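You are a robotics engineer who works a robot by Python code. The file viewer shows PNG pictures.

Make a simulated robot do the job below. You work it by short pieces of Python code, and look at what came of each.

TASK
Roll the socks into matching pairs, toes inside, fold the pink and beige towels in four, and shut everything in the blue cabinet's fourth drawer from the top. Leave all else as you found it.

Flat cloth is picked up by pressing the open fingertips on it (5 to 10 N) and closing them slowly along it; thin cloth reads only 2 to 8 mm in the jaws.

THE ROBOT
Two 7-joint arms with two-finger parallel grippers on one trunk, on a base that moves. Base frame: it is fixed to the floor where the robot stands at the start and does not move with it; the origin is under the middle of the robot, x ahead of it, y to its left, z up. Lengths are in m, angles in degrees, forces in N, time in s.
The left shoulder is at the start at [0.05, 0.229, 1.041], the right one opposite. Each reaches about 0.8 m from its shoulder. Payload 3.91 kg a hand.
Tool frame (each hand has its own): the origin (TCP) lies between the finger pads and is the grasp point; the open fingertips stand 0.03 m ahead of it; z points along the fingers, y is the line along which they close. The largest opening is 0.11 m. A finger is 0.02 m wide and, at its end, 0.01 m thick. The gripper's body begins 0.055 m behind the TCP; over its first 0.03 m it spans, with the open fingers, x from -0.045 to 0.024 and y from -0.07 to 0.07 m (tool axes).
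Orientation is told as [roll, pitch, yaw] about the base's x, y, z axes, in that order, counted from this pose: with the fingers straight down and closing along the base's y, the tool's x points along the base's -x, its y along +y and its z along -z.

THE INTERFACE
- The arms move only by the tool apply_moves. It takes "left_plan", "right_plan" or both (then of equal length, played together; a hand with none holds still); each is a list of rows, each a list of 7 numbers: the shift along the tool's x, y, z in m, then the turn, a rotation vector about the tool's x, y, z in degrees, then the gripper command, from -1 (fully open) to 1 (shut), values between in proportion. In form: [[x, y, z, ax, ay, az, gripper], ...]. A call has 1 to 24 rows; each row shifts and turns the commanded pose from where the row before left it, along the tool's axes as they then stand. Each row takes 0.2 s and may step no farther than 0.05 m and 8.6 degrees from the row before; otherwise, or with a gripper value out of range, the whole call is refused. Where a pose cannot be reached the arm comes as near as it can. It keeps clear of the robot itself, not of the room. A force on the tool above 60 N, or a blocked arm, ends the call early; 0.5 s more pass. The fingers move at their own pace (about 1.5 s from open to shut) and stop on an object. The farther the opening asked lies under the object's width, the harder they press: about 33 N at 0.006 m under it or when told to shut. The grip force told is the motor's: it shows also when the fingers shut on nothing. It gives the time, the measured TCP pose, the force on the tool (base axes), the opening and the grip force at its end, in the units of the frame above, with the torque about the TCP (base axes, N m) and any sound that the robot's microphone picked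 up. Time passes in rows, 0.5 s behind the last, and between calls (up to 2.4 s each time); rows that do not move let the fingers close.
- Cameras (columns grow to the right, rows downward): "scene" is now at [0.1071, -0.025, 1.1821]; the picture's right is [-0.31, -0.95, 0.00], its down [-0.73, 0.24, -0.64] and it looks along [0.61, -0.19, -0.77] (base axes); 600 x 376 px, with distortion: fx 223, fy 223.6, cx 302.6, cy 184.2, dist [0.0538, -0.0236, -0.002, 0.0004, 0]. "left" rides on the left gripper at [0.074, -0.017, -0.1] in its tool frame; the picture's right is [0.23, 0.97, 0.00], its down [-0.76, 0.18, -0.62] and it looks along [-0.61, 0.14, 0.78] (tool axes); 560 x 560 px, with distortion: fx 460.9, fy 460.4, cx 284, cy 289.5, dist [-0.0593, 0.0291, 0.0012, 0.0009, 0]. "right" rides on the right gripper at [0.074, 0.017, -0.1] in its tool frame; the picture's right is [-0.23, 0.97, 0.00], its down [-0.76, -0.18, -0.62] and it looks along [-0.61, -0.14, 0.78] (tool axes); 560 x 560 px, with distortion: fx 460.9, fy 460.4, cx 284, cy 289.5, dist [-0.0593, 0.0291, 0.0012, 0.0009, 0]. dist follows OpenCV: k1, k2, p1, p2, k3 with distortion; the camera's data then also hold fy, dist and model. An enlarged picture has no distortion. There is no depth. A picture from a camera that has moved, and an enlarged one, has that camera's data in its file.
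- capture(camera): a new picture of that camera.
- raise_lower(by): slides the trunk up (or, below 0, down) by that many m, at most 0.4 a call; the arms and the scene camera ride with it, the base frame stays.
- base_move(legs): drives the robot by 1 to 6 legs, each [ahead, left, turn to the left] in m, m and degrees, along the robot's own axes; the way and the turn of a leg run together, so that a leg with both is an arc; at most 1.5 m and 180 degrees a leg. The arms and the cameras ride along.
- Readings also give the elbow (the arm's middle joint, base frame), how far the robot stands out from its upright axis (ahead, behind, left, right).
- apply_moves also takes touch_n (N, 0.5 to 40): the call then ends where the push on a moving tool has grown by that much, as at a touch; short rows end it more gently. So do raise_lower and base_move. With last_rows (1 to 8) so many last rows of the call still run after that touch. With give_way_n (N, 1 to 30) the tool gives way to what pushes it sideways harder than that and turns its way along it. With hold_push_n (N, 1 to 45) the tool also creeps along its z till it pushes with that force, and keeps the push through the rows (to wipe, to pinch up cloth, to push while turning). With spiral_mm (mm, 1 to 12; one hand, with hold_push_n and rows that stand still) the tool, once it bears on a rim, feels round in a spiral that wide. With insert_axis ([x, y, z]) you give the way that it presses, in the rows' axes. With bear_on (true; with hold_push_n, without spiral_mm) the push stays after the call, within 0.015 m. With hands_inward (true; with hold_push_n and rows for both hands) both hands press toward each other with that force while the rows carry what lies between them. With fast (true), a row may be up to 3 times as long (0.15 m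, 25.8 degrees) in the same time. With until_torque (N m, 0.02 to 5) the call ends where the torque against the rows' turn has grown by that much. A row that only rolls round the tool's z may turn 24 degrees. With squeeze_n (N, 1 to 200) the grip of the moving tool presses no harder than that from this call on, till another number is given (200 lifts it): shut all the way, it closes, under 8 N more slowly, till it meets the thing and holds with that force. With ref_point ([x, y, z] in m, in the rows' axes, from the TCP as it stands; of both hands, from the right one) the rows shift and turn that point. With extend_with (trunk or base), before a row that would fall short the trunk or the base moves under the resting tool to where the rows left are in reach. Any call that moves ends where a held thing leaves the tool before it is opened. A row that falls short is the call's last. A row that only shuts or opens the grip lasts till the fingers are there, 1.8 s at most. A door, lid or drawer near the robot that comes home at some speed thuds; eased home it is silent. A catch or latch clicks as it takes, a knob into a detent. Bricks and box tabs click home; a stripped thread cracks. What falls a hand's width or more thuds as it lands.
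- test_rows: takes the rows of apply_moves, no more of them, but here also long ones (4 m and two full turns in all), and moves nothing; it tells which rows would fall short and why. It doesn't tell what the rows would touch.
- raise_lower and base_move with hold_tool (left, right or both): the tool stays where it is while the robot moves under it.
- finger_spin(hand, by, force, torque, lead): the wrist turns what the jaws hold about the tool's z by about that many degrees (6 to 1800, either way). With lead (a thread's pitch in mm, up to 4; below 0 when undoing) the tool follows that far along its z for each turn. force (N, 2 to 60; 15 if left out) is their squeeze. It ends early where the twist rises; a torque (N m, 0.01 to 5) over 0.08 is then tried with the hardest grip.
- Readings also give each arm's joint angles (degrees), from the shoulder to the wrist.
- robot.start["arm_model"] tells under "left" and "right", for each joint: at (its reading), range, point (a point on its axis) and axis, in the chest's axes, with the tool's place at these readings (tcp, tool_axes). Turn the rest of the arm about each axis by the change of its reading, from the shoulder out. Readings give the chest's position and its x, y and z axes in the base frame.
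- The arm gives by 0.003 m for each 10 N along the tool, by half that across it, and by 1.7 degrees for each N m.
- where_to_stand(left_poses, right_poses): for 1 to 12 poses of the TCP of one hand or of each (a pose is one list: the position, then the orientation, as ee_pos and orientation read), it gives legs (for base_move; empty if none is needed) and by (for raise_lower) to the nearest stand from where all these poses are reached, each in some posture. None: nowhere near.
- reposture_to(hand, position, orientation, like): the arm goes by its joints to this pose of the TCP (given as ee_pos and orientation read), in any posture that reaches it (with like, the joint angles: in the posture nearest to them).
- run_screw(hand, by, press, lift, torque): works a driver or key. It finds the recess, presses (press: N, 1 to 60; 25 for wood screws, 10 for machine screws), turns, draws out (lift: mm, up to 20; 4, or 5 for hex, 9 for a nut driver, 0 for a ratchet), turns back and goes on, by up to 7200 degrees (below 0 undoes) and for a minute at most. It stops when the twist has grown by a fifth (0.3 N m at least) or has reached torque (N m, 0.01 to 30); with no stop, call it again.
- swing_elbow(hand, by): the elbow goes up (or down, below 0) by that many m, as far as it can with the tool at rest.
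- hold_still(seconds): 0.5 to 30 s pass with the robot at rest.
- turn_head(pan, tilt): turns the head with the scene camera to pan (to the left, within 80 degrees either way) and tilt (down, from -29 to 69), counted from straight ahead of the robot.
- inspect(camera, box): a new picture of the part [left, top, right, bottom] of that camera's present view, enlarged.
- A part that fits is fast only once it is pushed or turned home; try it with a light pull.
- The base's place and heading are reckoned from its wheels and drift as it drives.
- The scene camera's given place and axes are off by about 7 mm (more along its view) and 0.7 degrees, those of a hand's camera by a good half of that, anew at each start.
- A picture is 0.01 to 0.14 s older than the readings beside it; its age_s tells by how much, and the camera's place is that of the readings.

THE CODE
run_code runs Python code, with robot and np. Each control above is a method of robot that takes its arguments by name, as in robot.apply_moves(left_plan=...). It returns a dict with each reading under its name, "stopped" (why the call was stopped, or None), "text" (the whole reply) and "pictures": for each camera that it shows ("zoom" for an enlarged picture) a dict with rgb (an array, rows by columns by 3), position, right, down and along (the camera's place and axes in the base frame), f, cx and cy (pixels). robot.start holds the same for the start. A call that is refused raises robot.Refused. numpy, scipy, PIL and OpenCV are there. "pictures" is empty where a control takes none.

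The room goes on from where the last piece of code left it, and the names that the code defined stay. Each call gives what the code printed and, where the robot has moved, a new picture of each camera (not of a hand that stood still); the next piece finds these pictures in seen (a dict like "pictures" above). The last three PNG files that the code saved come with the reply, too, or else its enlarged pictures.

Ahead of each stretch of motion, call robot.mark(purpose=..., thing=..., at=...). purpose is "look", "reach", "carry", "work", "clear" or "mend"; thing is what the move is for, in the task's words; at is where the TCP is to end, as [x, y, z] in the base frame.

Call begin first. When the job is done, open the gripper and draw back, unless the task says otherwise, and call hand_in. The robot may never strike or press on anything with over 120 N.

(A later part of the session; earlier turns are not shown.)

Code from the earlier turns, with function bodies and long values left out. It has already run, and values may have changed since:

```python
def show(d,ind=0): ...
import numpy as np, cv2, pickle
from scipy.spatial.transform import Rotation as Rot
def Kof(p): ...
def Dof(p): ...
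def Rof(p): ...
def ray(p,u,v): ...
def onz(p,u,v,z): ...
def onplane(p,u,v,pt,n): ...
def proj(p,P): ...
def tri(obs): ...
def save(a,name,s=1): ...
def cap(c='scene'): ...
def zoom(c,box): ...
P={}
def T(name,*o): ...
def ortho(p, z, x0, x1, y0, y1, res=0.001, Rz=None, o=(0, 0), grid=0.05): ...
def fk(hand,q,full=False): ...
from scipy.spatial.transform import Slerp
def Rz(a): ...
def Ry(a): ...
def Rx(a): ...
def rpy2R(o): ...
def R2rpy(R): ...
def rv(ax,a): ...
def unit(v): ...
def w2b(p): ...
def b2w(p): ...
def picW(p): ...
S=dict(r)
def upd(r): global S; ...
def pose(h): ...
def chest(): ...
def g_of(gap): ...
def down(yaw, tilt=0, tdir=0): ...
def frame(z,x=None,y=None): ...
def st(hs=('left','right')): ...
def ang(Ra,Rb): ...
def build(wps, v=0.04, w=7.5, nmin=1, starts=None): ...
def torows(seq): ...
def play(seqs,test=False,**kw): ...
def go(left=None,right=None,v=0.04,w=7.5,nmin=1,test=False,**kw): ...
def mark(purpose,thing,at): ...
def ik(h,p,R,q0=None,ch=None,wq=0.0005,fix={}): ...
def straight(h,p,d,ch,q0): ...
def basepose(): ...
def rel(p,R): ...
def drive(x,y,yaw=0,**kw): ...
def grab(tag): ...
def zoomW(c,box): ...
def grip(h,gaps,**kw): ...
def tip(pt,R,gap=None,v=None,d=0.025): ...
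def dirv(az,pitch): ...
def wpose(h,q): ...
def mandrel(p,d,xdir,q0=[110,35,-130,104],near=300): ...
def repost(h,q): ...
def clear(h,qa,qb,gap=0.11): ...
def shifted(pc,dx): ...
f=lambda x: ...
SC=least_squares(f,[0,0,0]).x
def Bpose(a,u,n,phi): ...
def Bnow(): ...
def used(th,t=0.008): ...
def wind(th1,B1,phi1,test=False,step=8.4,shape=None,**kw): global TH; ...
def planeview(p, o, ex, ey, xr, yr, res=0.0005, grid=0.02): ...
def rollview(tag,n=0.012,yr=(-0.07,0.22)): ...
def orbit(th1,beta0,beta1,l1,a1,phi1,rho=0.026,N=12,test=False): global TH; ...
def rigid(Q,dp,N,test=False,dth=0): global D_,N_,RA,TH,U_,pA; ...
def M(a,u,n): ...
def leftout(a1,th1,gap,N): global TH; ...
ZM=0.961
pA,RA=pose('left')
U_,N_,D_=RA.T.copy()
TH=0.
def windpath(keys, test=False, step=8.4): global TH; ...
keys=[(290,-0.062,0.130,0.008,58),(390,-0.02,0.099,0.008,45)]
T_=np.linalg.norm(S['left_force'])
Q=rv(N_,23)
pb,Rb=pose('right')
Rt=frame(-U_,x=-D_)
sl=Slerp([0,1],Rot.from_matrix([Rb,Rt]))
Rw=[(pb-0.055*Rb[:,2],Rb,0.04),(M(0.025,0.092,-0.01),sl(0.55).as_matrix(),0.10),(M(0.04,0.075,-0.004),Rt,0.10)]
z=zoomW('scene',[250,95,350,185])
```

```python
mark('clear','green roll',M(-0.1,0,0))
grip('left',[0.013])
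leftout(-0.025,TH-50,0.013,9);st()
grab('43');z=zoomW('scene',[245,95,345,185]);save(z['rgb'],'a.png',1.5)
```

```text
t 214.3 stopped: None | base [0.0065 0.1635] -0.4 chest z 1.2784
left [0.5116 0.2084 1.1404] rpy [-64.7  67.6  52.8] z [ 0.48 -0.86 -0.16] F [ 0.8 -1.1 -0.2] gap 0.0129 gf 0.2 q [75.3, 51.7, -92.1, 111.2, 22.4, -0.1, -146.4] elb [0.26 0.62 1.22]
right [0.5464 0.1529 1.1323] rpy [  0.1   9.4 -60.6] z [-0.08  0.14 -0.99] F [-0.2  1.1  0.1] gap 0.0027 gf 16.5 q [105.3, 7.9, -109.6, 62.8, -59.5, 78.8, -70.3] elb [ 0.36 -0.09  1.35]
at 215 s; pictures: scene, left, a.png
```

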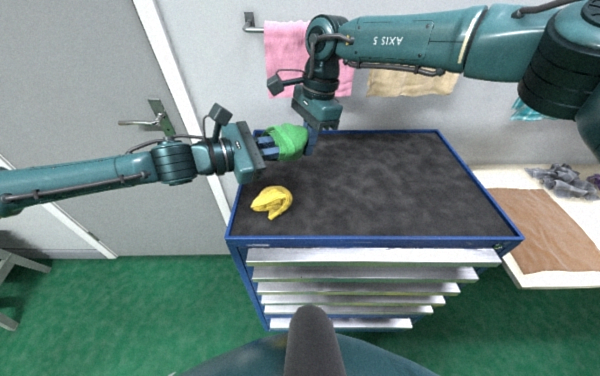

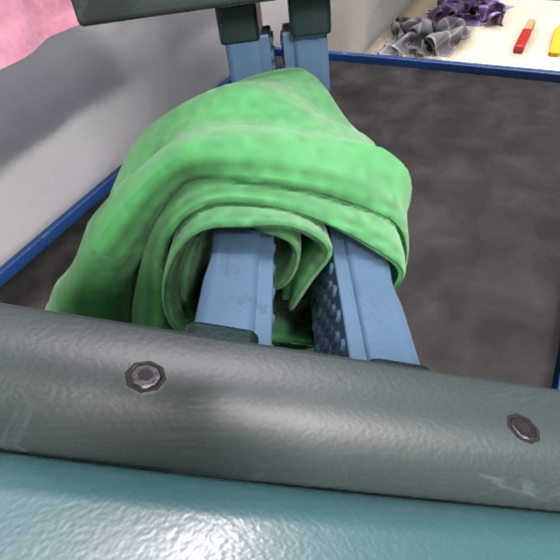

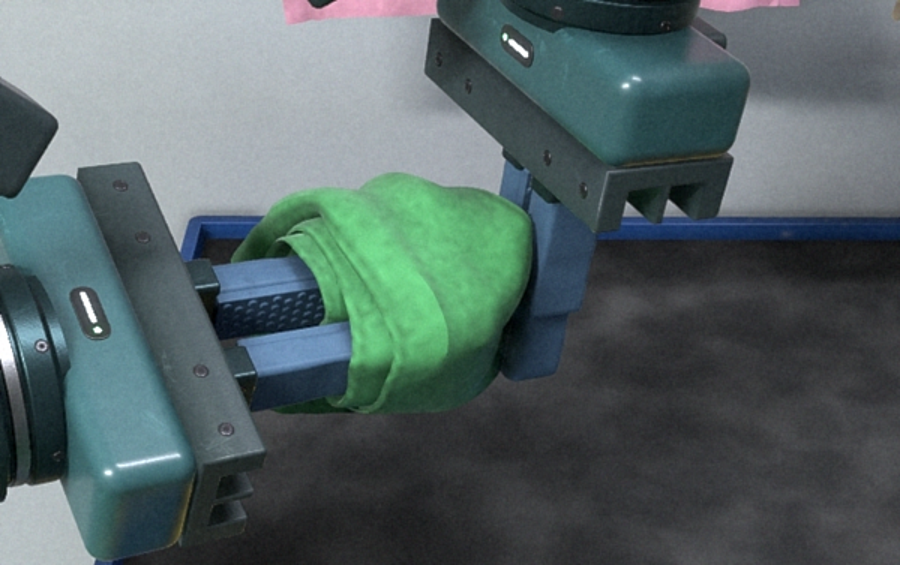

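```python
leftout(-0.095,TH-5,0.013,9);st()
grab('44');z=zoomW('scene',[245,95,345,185]);save(z['rgb'],'a.png',1.5);P['z44']=z
zl=zoomW('left',[130,0,430,300]);save(zl['rgb'],'b.png',1.4);save(P['r44']['rgb'],'c.png')
```

```text
t 217.8 stopped: None | base [0.0065 0.1635] -0.4 chest z 1.2784
left [0.4781 0.2699 1.1525] rpy [-57.4  72.2  60.9] z [ 0.49 -0.86 -0.16] F [ 0.3 -0.4  0.3] gap 0.0133 gf 0.1 q [81.7, 65.2, -99.2, 119.2, 23.3, 5.7, -140.7] elb [0.21 0.66 1.25]
right [0.5463 0.1529 1.1322] rpy [  0.1   9.3 -60.6] z [-0.08  0.14 -0.99] F [ 0.5  0.4 -0.5] gap 0.0027 gf 16.3 q [105.3, 7.9, -109.6, 62.8, -59.5, 78.8, -70.3] elb [ 0.36 -0.09  1.35]
at 219 s; pictures: scene, left, a.png, b.png, c.png
```

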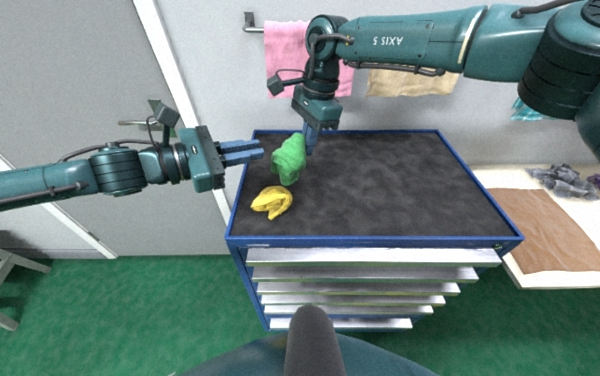

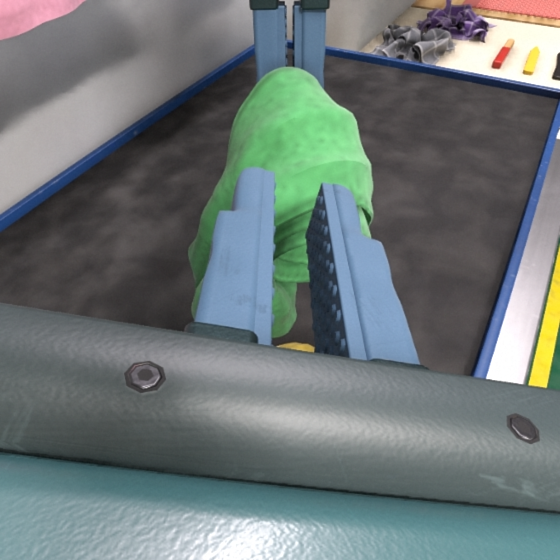

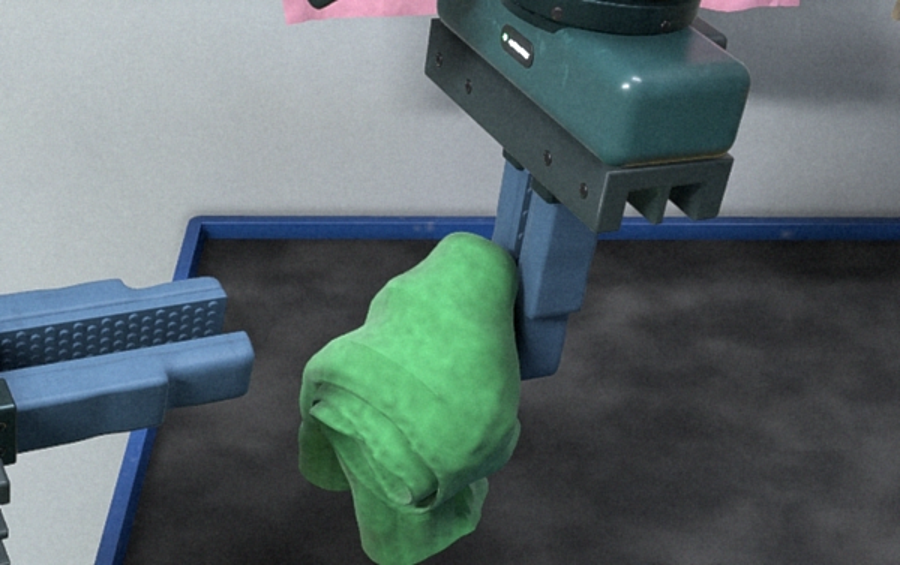

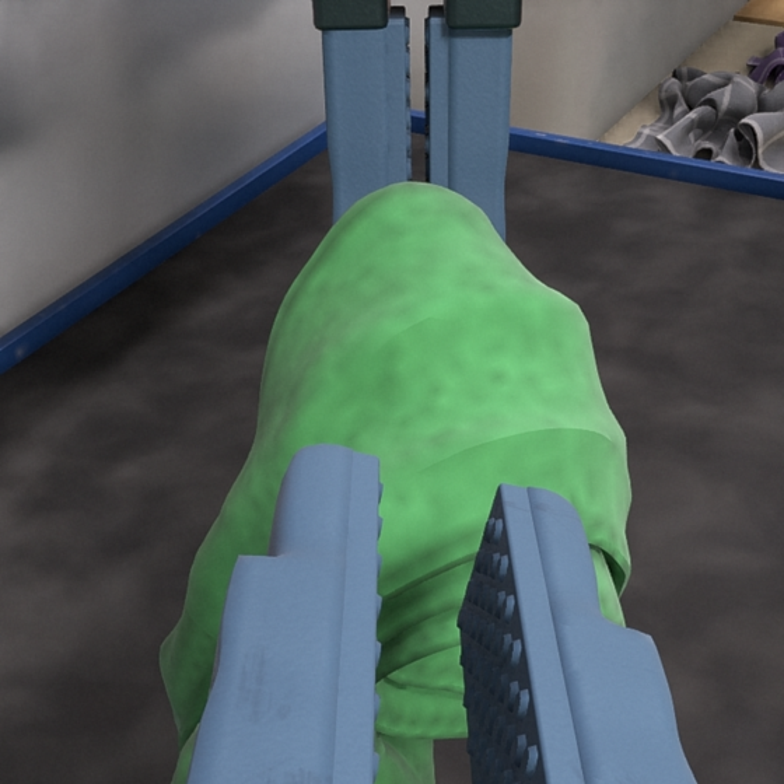

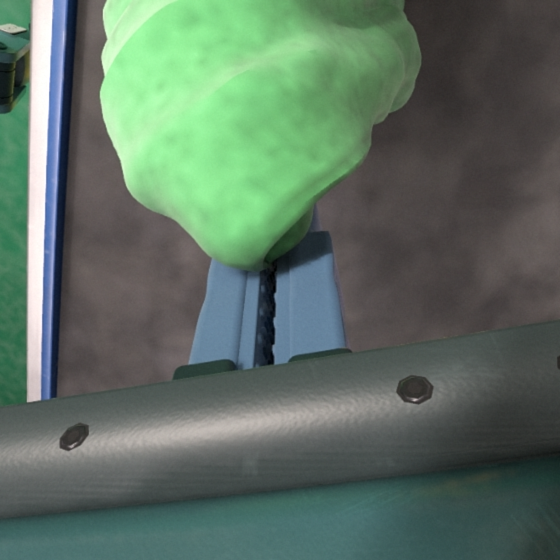

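```python
pb,Rb=pose('right');Rp=down(-180,38,90)@Ry(0)
Rp=rv(Rp[:,1],20)@Rp
if Rp[2,0]<0: Rp=rv(Rp[:,1],-40)@Rp
print(Rp)
sl=Slerp([0,1],Rot.from_matrix([Rb,Rp]))
Rw=[((0.60,0.20,1.125),sl(0.5).as_matrix(),None),((0.66,0.275,ZM+0.125),Rp,None)]
pl,Rl=pose('left')
Rtl=frame(dirv(0,25),x=(0,1,0));print(ang(Rl,Rtl))
sl2=Slerp([0,1],Rot.from_matrix([Rl,Rtl]))
Lw=[((0.47,0.34,1.19),sl2(0.15).as_matrix(),None),((0.50,0.41,1.20),sl2(0.3).as_matrix(),None)]
go(Lw,Rw,v=0.02,w=7,test=True)
for tgt in [(0.785,0.22,1.30),(0.70,0.22,1.45),(0.5,0.1,1.0)]:
    q=np.array(S['left_joint angles']);p0=np.array([0.5,0.41,1.2])
    for t in np.linspace(0,1,6): q,e,a=ik('left',pl+(np.array(tgt)-pl)*t,sl2(t).as_matrix(),q0=q)
    print(np.round(q),round(e,4),round(a,1))
```

```text
[[ 0.9397  0.      0.342 ]
 [-0.2106 -0.788   0.5785]
 [ 0.2695 -0.6157 -0.7405]]
132.5974661918895
19 rows; every row is in reach
[ 84.  -7. -32.  39.   5. -58. -60.] 0.0 0.0
[ 97.  -0. -41.  55.  20. -81. -57.] 0.0 0.0
[  3. -22. -36.  95. -54. -55. -51.] 0.0 0.0
at 221 s; pictures: scene
```

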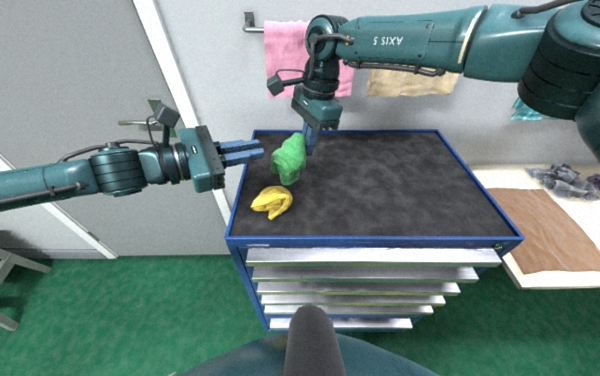

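```python
Rv=frame(dirv(-42,17),x=(0,0,1));sl2=Slerp([0,1],Rot.from_matrix([Rl,Rv]))
Lw=[((0.47,0.35,1.185),sl2(0.5).as_matrix(),0.09),((0.50,0.41,1.19),Rv,0.09)]
mark('carry','green roll, parked on the top',(0.64,0.255,1.0))
go(Lw,Rw,v=0.02,w=7);st()
grab('45');z=zoomW('scene',[220,110,340,220]);save(z['rgb'],'a.png',1.5);P['z45']=z
```

```text
t 224.8 stopped: None | base [0.0065 0.1635] -0.4 chest z 1.2785
left [0.5006 0.4099 1.1899] rpy [  0.3  73.2 138.2] z [ 0.71 -0.64 -0.29] F [-0.1 -0.7  0.7] gap 0.0897 gf 0.0 q [136.7, 78.1, -148.1, 119.9, -22.6, 5.3, -67.1] elb [0.12 0.69 1.32]
right [0.6607 0.276  1.0864] rpy [-39.7  15.8 167.6] z [ 0.34  0.58 -0.74] F [ 0.3  1.6 -1.8] gap 0.0027 gf 16.5 q [94.3, -7.0, -118.7, 38.5, -43.1, 36.9, 35.4] elb [ 0.36 -0.01  1.29]
at 225 s; pictures: scene, right, left, a.png
```

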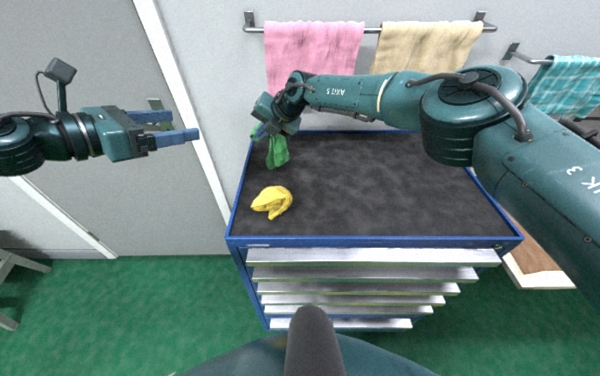

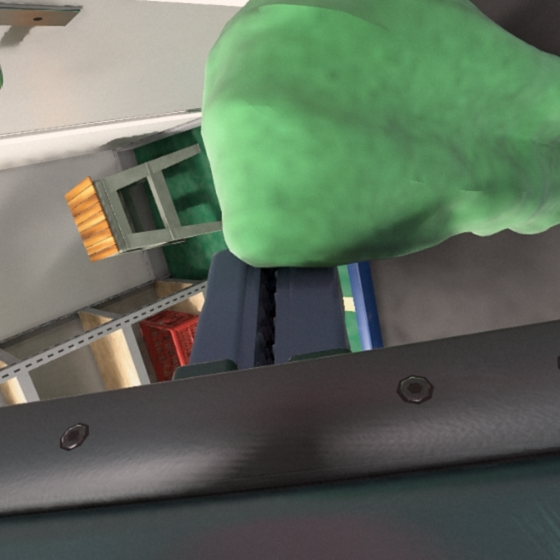

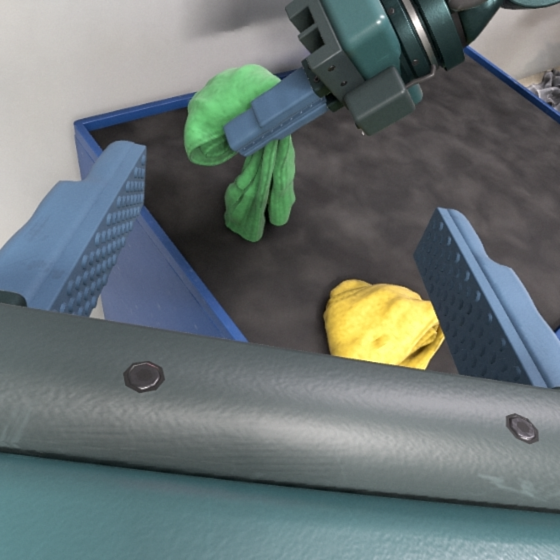

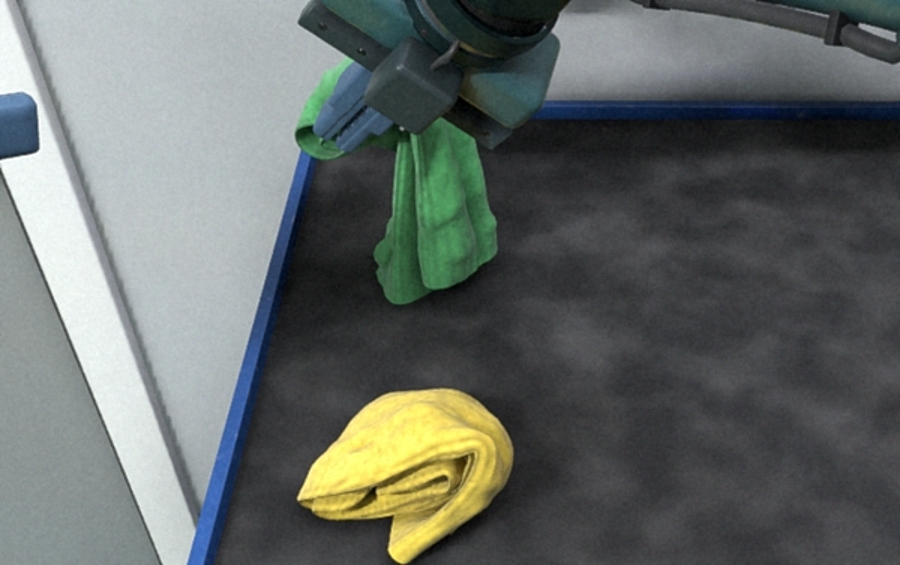

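```python
zl=zoomW('left',[150,40,360,250]);save(zl['rgb'],'a.png',1.5);P['zl45']=zl
z=zoomW('scene',[240,115,305,175]);save(z['rgb'],'b.png',1.5);P['z45b']=z
zc=shifted(P['z45'],SC)
T('inner cuff tip',(P['l45'],255,241),(zc,398/1.5,303/1.5))
T('roll left',(P['l45'],200,164),(zc,312/1.5,156/1.5))
```

```text
inner cuff tip [0.6502 0.2616 0.957 ] [0.0005 0.0005]
roll left [0.6876 0.3055 1.0361] [0.0017 0.0017]
at 225 s; pictures: a.png, b.png
```

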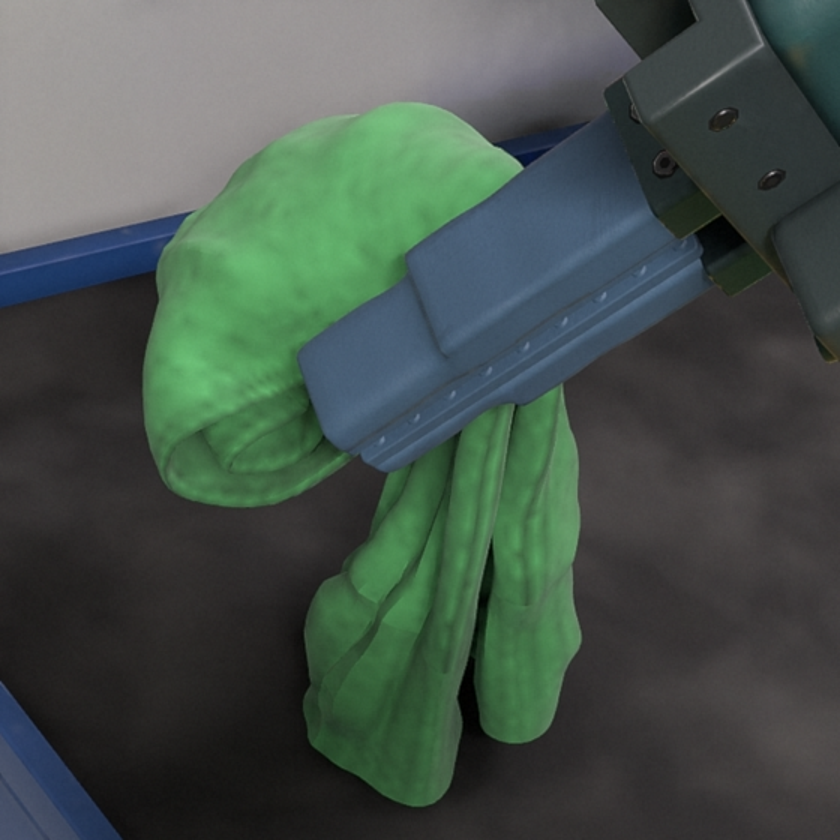

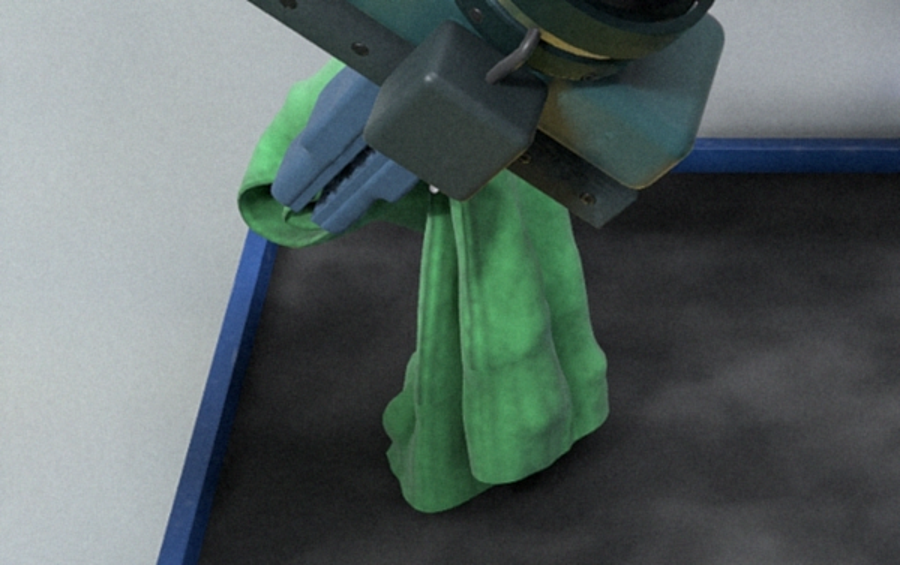

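```python
def Rlean(l,pit=20):
    R=down(-180,l,90);R2=rv(R[:,1],pit)@R
    return R2 if R2[2,0]>0 else rv(R[:,1],-pit)@R
Rw=[((0.66,0.255,ZM+0.112),Rlean(36),None),((0.655,0.232,ZM+0.085),Rlean(26),None)]
t=go(right=Rw+[((0.65,0.215,ZM+0.045),Rlean(-5),None)],v=0.008,test=True)
mark('mend','green roll, legs wound back under it',(0.65,0.215,ZM+0.045))
go(right=Rw,v=0.008);st(['right'])
grab('46');zl=zoomW('left',[150,40,400,290]);save(zl['rgb'],'a.png',1.4)
z=zoomW('scene',[240,115,320,190]);save(z['rgb'],'b.png',1.4)
```

```text
14 rows; every row is in reach
t 227.5 stopped: None | base [0.0065 0.1635] -0.4 chest z 1.2785
right [0.6544 0.2311 1.0463] rpy [-27.7  17.8 170.8] z [ 0.34  0.42 -0.84] F [-0.3  1.3 -1.4] gap 0.0027 gf 16.6 q [96.3, -5.6, -127.4, 44.0, -48.3, 37.8, 40.8] elb [ 0.36 -0.02  1.3 ]
at 228 s; pictures: scene, right, a.png, b.png
```

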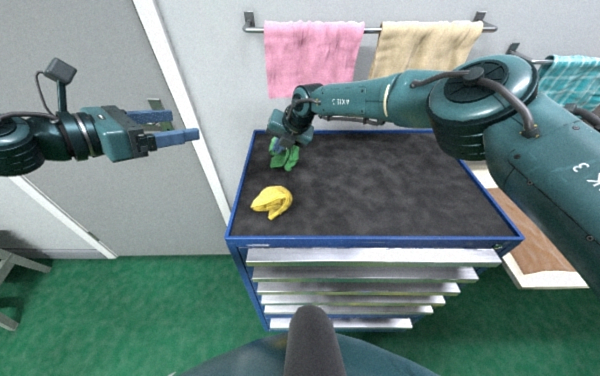

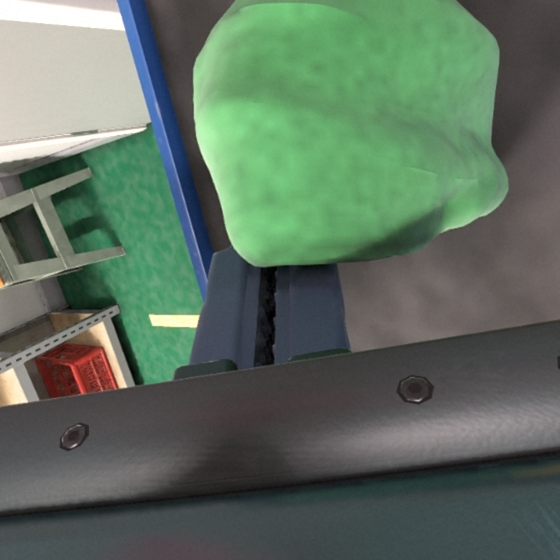

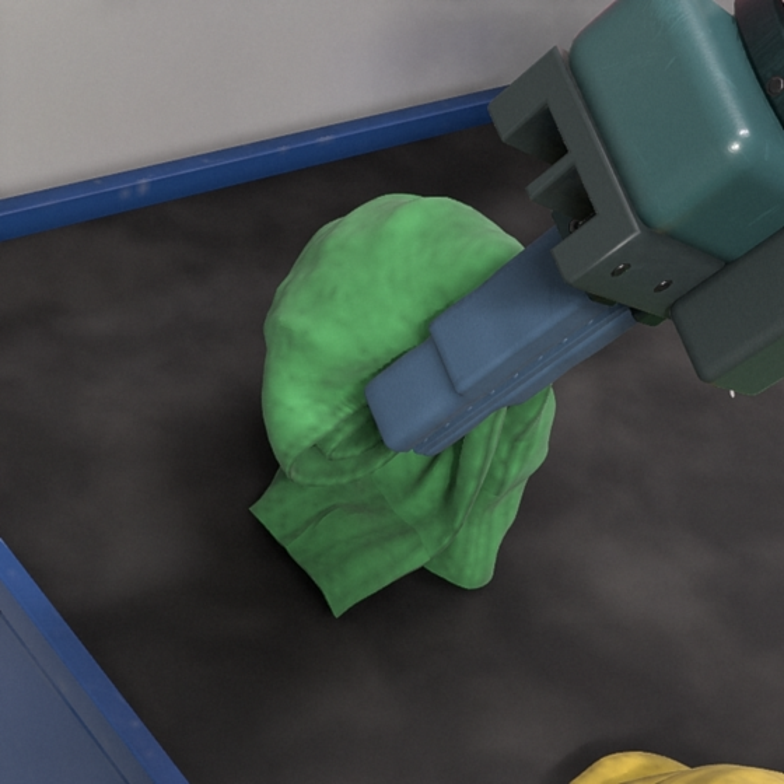

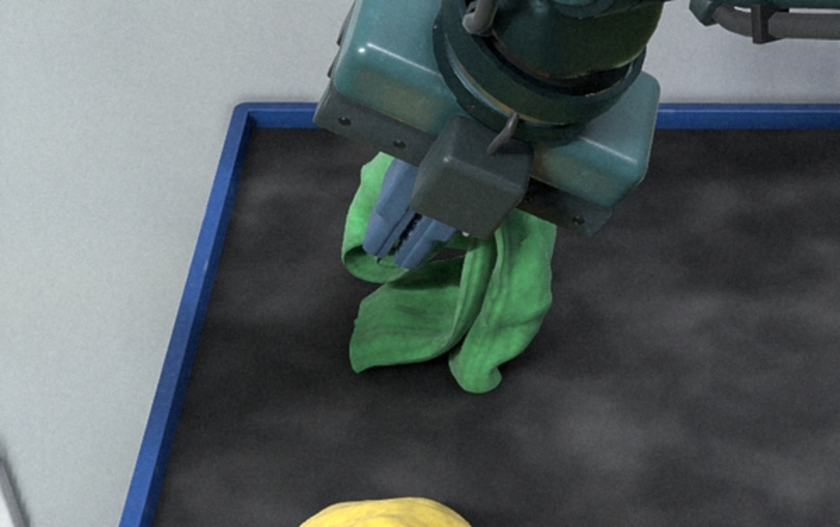

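```python
Rw=[((0.642,0.21,ZM+0.064),Rlean(10,18),None),((0.632,0.212,ZM+0.046),Rlean(-8,15),None)]
go(right=Rw,v=0.008);st(['right'])
grab('47');zl=zoomW('left',[180,70,430,320]);save(zl['rgb'],'a.png',1.4)
z=zoomW('scene',[245,120,325,195]);save(z['rgb'],'b.png',1.4)
```

```text
t 230.0 stopped: None | base [0.0065 0.1635] -0.4 chest z 1.2775
right [0.6328 0.2108 1.0089] rpy [   6.    15.2 -178.6] z [ 0.26 -0.1  -0.96] F [0.4 0.7 0.3] gap 0.0027 gf 16.7 q [86.0, -23.6, -128.6, 15.2, -69.3, 68.7, 39.5] elb [0.33 0.07 1.25]
at 230 s; pictures: scene, right, a.png, b.png
```

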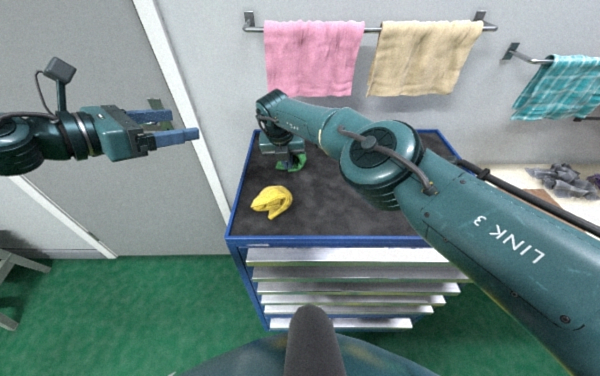

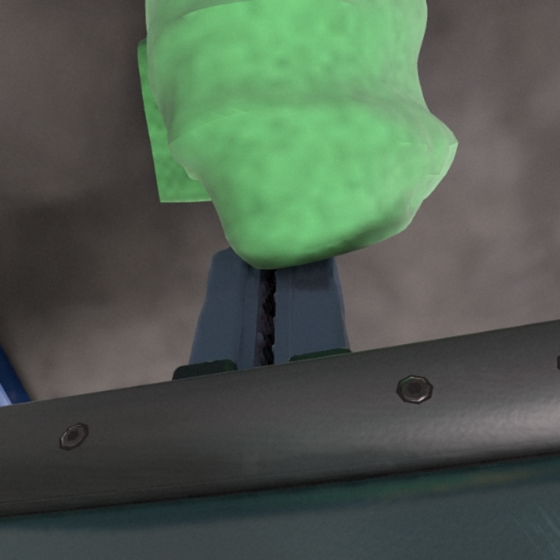

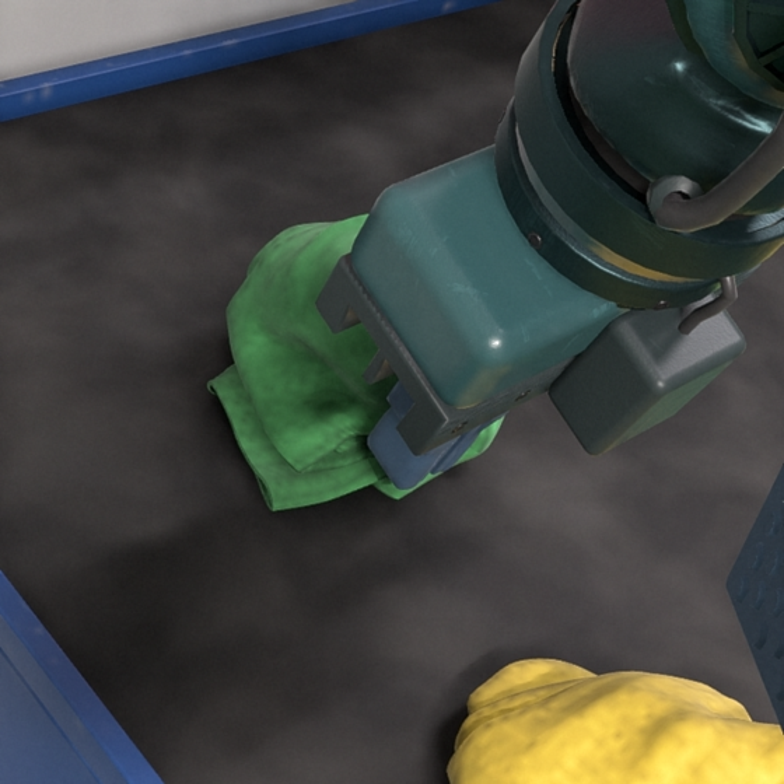

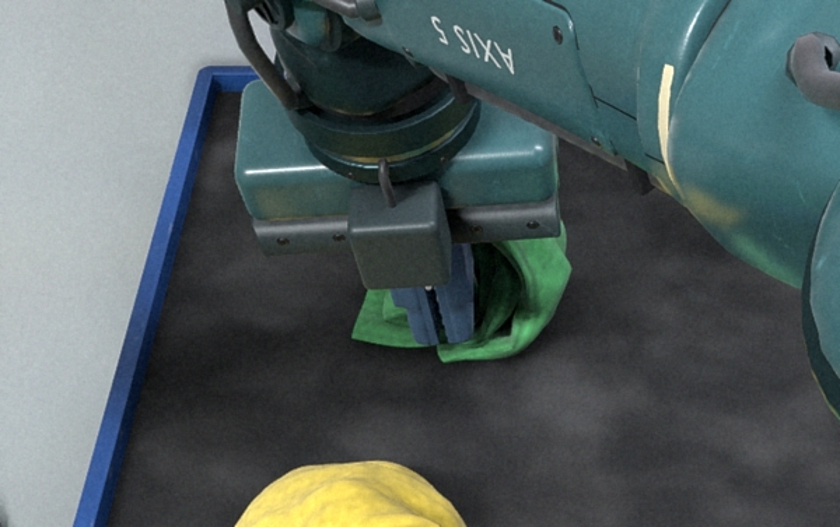

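```python
mark('clear','green roll',(0.57,0.08,1.15))
grip('right',[0.02])
pb,Rb=pose('right')
Rw=[(pb+np.array([-0.022,0,0.012]),Rb,0.02,0.01),((0.59,0.16,1.09),Rlean(10,15),0.04),((0.56,0.05,1.17),down(-150,25,40),0.06)]
go(right=Rw,v=0.03);st(['right'])
grab('48');zl=zoomW('left',[180,70,430,320]);save(zl['rgb'],'a.png',1.4)
z=zoomW('scene',[245,130,325,205]);save(z['rgb'],'b.png',1.4)
```

```text
t 234.1 stopped: None | base [0.0065 0.1635] -0.4 chest z 1.2774
right [0.5594 0.0506 1.1702] rpy [  -4.4   24.9 -150.5] z [ 0.33  0.27 -0.9 ] F [ 0.1  1.3 -1.2] gap 0.0597 gf 0.1 q [111.3, 35.1, -108.0, 92.8, -79.9, 59.6, 25.6] elb [ 0.31 -0.23  1.37]
at 234 s; pictures: scene, right, a.png, b.png
```

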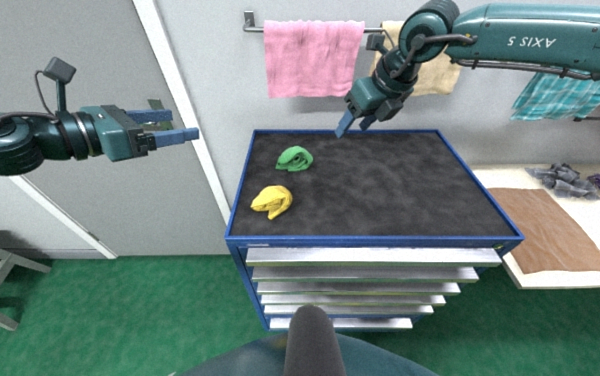

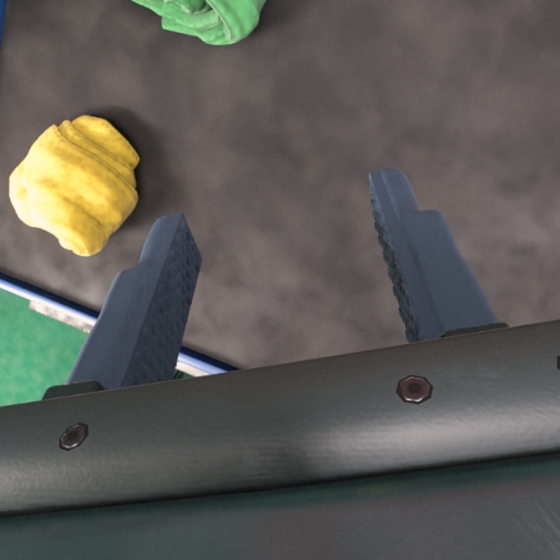

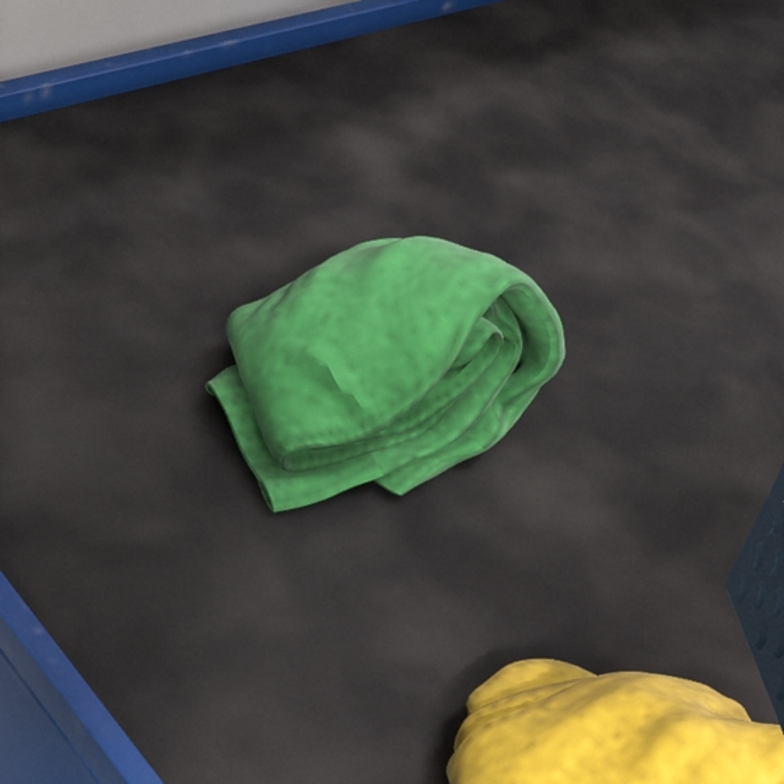

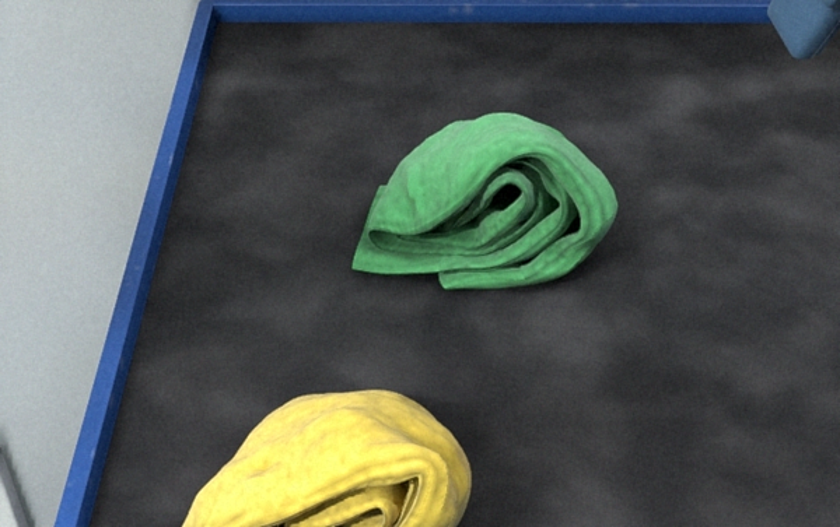

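```python
save(np.hstack([cv2.resize(P['r7']['rgb'][120:380,0:140],None,fx=3,fy=3,interpolation=cv2.INTER_CUBIC),cv2.resize(P['r7']['rgb'][20:280,400:560],None,fx=3,fy=3,interpolation=cv2.INTER_CUBIC)]),'a.png')
save(P['l39']['rgb'][200:400,340:560],'b.png',4)
P['zt']=zoomW('scene',[235,5,385,105]);save(P['zt']['rgb'],'c.png',1.7)
```

```text
at 234 s; pictures: a.png, b.png, c.png
```

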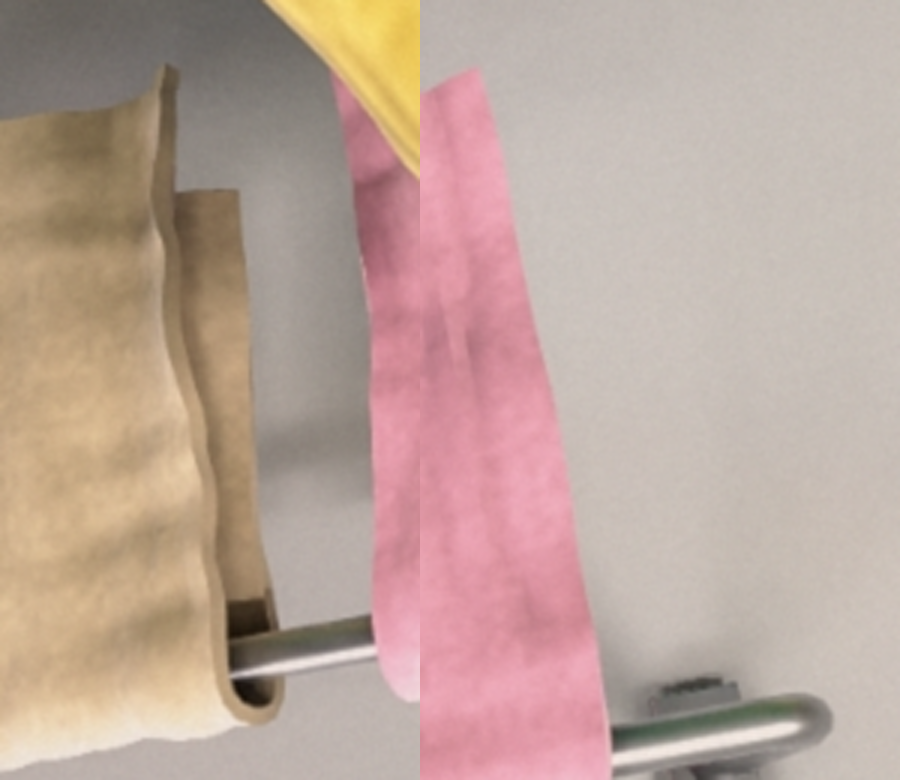

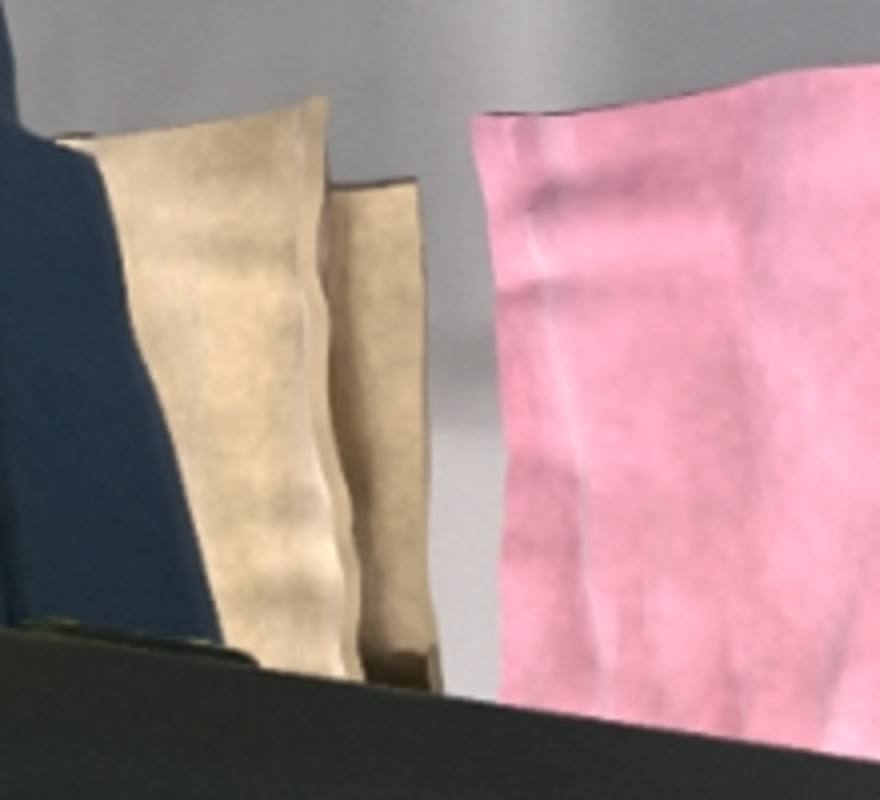

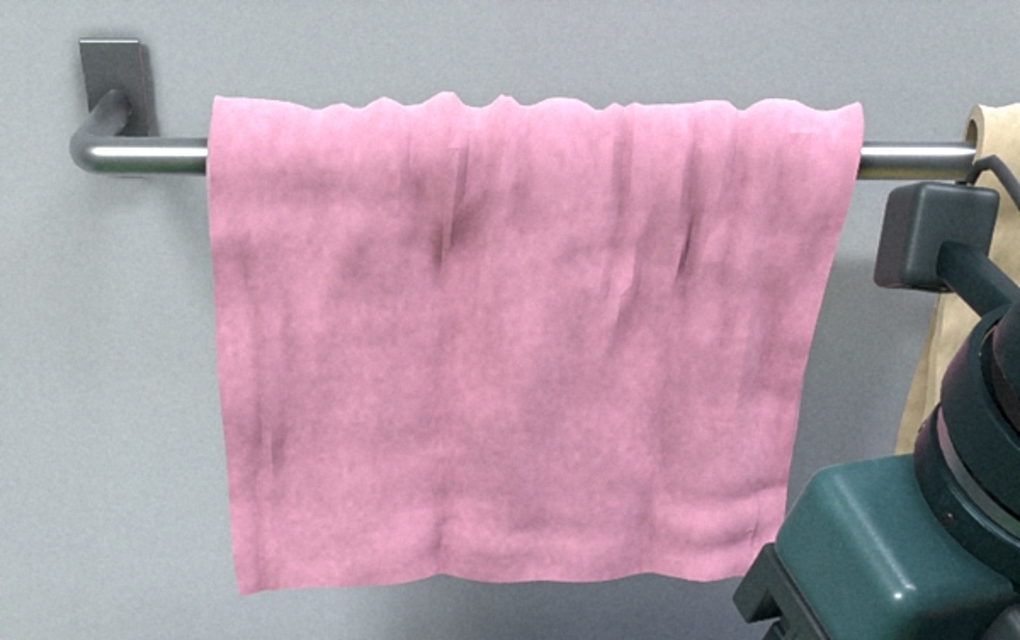

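```python
bf=T('beige front L',(P['r7'],57,142),(P['l39'],420,224))
bb=T('beige back L',(P['r7'],79.5,183.5),(P['l39'],444,245))
pf=T('pink front R',(P['l39'],458,229),(P['zt'],770/1.7,578/1.7))
zc=shifted(P['zt'],SC)
T('pink front L',(P['r7'],420,43),(zc,240/1.7,594/1.7))
T('rail at pink L edge',(P['r7'],464,270.5),(zc,207/1.7,156/1.7))
T('rail at pink R edge',(P['r7'],125,332.5),(zc,862/1.7,160/1.7))
T('rail at beige L edge',(P['r7'],77,340),(zc,975/1.7,160/1.7))
T('beige loop top',(P['r7'],86,361),(zc,978/1.7,104/1.7))
T('pink top L',(P['r7'],462,299),(zc,215/1.7,96/1.7))
T('rail left bend',(P['r7'],537,258),(zc,72/1.7,150/1.7),(P['r16'],355,136))
for k,uv in (('r7',(537,258)),('r16',(355,136)),('r15',(355,136)),('r11',(333,165))):print(k,onplane(P[k],*uv,(0.79,0,0),(1,0,0)))
for nm,uv in (('pink front R',(383,301)),('pink back R',(393,289))):print(nm,[onplane(picW(P['z2a']),*uv,(0,0.022,0),(0,1,0))])
for nm,uv in (('pink front R',(247,229)),('pink back R',(252,216))):print(nm,[onplane(picW(P['z3b']),*uv,(x,0,0),(1,0,0)) for x in(0.775,0.80)])
```

```text
beige front L [ 0.7715 -0.0253  1.1251] [0.0048 0.0048]
beige back L [ 0.8048 -0.0301  1.1478] [0.0056 0.0056]
pink front R [0.7732 0.0185 1.136 ] [0.007 0.007]
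pink front L [0.767  0.2617 1.1238] [0.0031 0.0031]
rail at pink L edge [0.7107 0.2461 1.294 ] [0.0003 0.0003]
rail at pink R edge [0.769  0.0195 1.2854] [0.004 0.004]
rail at beige L edge [ 0.7748 -0.0232  1.2841] [0.0039 0.0039]
beige loop top [ 0.7796 -0.0212  1.3005] [0.0042 0.0042]
pink top L [0.7178 0.2431 1.3086] [0.0009 0.0009]
rail left bend [0.62   0.262  1.3014] [0.0125 0.0142 0.0142]
r7 [0.79   0.3144 1.2862]
r16 [0.79   0.4099 1.2591]
r15 [0.79   0.3274 1.2816]
r11 [0.79   0.3199 1.2819]
pink front R [array([0.7729, 0.022 , 1.1447])]
pink back R [array([0.8145, 0.022 , 1.1508])]
pink front R [array([0.775 , 0.0271, 1.1438]), array([0.8   , 0.0323, 1.1347])]
pink back R [array([0.775 , 0.0209, 1.1614]), array([0.8   , 0.0259, 1.1529])]
at 234 s; pictures: none, as the robot has not moved
```

```python
def Rtow(h,tau,inw=12):
    s=1 if h=='left' else -1
    R=frame(dirv(0,90-tau),x=(0,s,0));R2=rv(R[:,1],inw)@R
    return R2 if R2[1,2]*s<0 else rv(R[:,1],-inw)@R
rail=np.array([0.787,0,1.289]);YP={'left':0.228,'right':0.045}
wp={}
for h in('left','right'):
    R=Rtow(h,55);c=rail+np.array([0,YP[h],0]);p0,Ra=pose(h);sl=Slerp([0,1],Rot.from_matrix([Ra,R]));print(h,ang(Ra,R),R[:,2])
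    pre=c-0.10*R[:,2]
    wp[h]=[((p0+pre)/2+np.array([-0.01,0,0.03]),sl(0.55).as_matrix(),0.055),(pre,R,0.055)]
ex={h:wp[h]+[(rail+np.array([0,YP[h],0])-0.017*Rtow(h,55)[:,2],Rtow(h,55),None),((0.69,YP[h],1.45),Rtow(h,65),None),((0.66,YP[h]-0.1,1.15),Rtow(h,60),None),((0.49,YP[h]-0.1,1.0),Rtow(h,60),None)] for h in wp}
t=go(ex['left'],ex['right'],w=8.3,test=True)
```

```text
left 113.10104109247777 [ 0.8013 -0.2079 -0.561 ]
right 112.53959229937249 [ 0.8013  0.2079 -0.561 ]
40 rows; left hand would fall short: row 19, 20 (row 19: joint 5, 7 at its end (1 is at the shoulder); short by 0.063 m and 1.0 degrees; another posture of the arm reaches the last pose; with extend_with the robot looks for a place from which the rows are in reach)
at 234 s; pictures: scene
```

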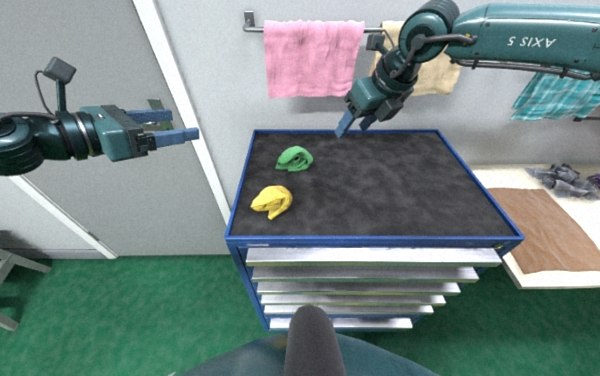

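```python
def Rtow(h,tau,inw=12):
    s=1 if h=='left' else -1
    R=frame(dirv(0,90-tau),x=(0,-1,0));R2=rv(R[:,1],inw)@R
    return R2 if R2[1,2]*s<0 else rv(R[:,1],-inw)@R
R=Rtow('left',55);c=rail+np.array([0,YP['left'],0]);pre=c-0.10*R[:,2]
ql,e,a=ik('left',pre,R,q0=[100,30,-85,70,100,-55,40]);print(np.round(ql),e,a)
q=ql
for tgt,tau in[(c-0.017*R[:,2],55),((0.69,0.228,1.45),65),((0.66,0.228,1.15),60),((0.49,0.228,1.0),60)]:
    q,e,a=ik('left',tgt,Rtow('left',tau),q0=q);print(np.round(q),round(e,4),round(a,1))
q0=np.array(S['left_joint angles'])
for t in np.linspace(0,1,9):
    p_,R_=wpose('left',q0+(ql-q0)*t);print(p_,R_[:,2])
```

```text
[106.  21. -85.  65.  69. -59. 134.] 1.9256372732741264e-06 0.0012183910079117792
[101.   7. -84.  38.  72. -50. 121.] 0.0 0.0
[114.  18. -82.  63.  65. -60. 135.] 0.0 0.0
[ 84.  29. -88.  90.  32. -53. 164.] 0.0 0.0
[ 45.  36. -78. 118.  -6. -68. 171.] 0.0 0.0
[0.5006 0.4097 1.19  ] [ 0.7096 -0.6424 -0.2895]
[0.5587 0.4243 1.2404] [ 0.8222 -0.5311 -0.2047]
[0.6085 0.4284 1.2915] [ 0.9018 -0.4148 -0.1207]
[0.649  0.4223 1.3365] [ 0.9521 -0.2995 -0.0608]
[0.6803 0.4071 1.3696] [ 0.9798 -0.1943 -0.0479]
[0.703  0.3829 1.3866] [ 0.9886 -0.1145 -0.0978]
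[0.7165 0.3489 1.3862] [ 0.9738 -0.0799 -0.213 ]
[0.7188 0.3041 1.3705] [ 0.9191 -0.1088 -0.3787]
[0.7068 0.2488 1.3451] [ 0.8012 -0.2079 -0.5611]
at 234 s; pictures: none, as the robot has not moved
```

```python
def Rtow(h,tau,inw=12):
    s=1 if h=='left' else -1
    R=frame(dirv(0,90-tau),x=(0,s,0));R2=rv(R[:,1],inw)@R
    return R2 if R2[1,2]*s<0 else rv(R[:,1],-inw)@R
R=Rtow('left',55);c=rail+np.array([0,YP['left'],0]);pre=c-0.11*R[:,2]
ql,e,a=ik('left',pre,R,q0=[100,22,-85,68,72,-59,-46]);print(np.round(ql),e,a)
q=ql
for tgt,tau in[(c-0.017*R[:,2],55),((0.69,0.228,1.45),65),((0.66,0.228,1.15),60),((0.49,0.228,1.0),60)]:
    q,e,a=ik('left',tgt,Rtow('left',tau),q0=q);print(np.round(q),round(e,4),round(a,1))
for t in np.linspace(0,1,9):
    p_,R_=wpose('left',q0+(ql-q0)*t);print(p_,R_[:,2],R_[:,1])
```

```text
[107.  22. -84.  67.  69. -60. -45.] 5.5911737691022737e-08 3.8795134108850304e-05
[100.   7. -83.  38.  71. -50. -59.] 0.0 0.0
[114.  18. -81.  63.  65. -60. -45.] 0.0 0.0
[ 84.  29. -88.  90.  31. -54. -17.] 0.0 0.0
[ 61.  37. -96. 118.  -4. -69.   5.] 0.0 0.0
[0.5006 0.4097 1.19  ] [ 0.7096 -0.6424 -0.2895] [-0.6707 -0.7417  0.0016]
[0.5577 0.4235 1.2413] [ 0.8223 -0.5322 -0.2013] [-0.5247 -0.8461  0.0937]
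[0.6063 0.4271 1.2929] [ 0.9019 -0.4162 -0.1154] [-0.3835 -0.8946  0.2291]
[0.6457 0.4211 1.3382] [ 0.9521 -0.3006 -0.0552] [-0.2542 -0.8793  0.4027]
[0.676  0.4062 1.3715] [ 0.9798 -0.1949 -0.0432] [-0.1317 -0.7937  0.5938]
[0.6976 0.3825 1.3889] [ 0.9889 -0.1148 -0.0944] [-0.0007 -0.6388  0.7694]
[0.7101 0.3491 1.3891] [ 0.9741 -0.0803 -0.2111] [ 0.1571 -0.4301  0.889 ]
[0.7115 0.3051 1.3745] [ 0.9194 -0.1093 -0.3778] [ 0.3517 -0.2013  0.9142]
[0.6988 0.2509 1.3507] [ 0.8012 -0.2079 -0.561 ] [ 0.5736 -0.      0.8192]
at 234 s; pictures: none, as the robot has not moved
```

```python
mark('reach','pink towel',pre)
repost('left',ql)
R=Rtow('right',55);c=rail+np.array([0,YP['right'],0]);p0,Ra=pose('right');sl=Slerp([0,1],Rot.from_matrix([Ra,R]));pre=c-0.11*R[:,2]
mark('reach','pink towel',pre)
go(right=[((p0+pre)/2+np.array([-0.015,0,0.03]),sl(0.55).as_matrix(),0.055),(pre,R,0.055)],w=8.3);st()
grab('49')
```

```text
t 240.3 stopped: None | base [0.0065 0.1635] -0.4 chest z 1.2769
left [0.6986 0.2508 1.3511] rpy [ 55.5  -6.6 -99.7] z [ 0.8  -0.2  -0.56] F [-0.2 -0.3  0.3] gap 0.0897 gf 0.1 q [109.3, 22.2, -88.1, 67.2, 71.3, -58.6, -43.9] elb [0.34 0.49 1.37]
right [0.6995 0.0213 1.3507] rpy [-55.6  -6.9  99.7] z [ 0.8   0.21 -0.56] F [ 0.   1.  -1.2] gap 0.0547 gf 0.0 q [122.1, 26.4, -111.4, 69.3, -89.9, 45.1, 133.4] elb [ 0.3  -0.19  1.42]
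at 240 s; pictures: scene, right, left
```

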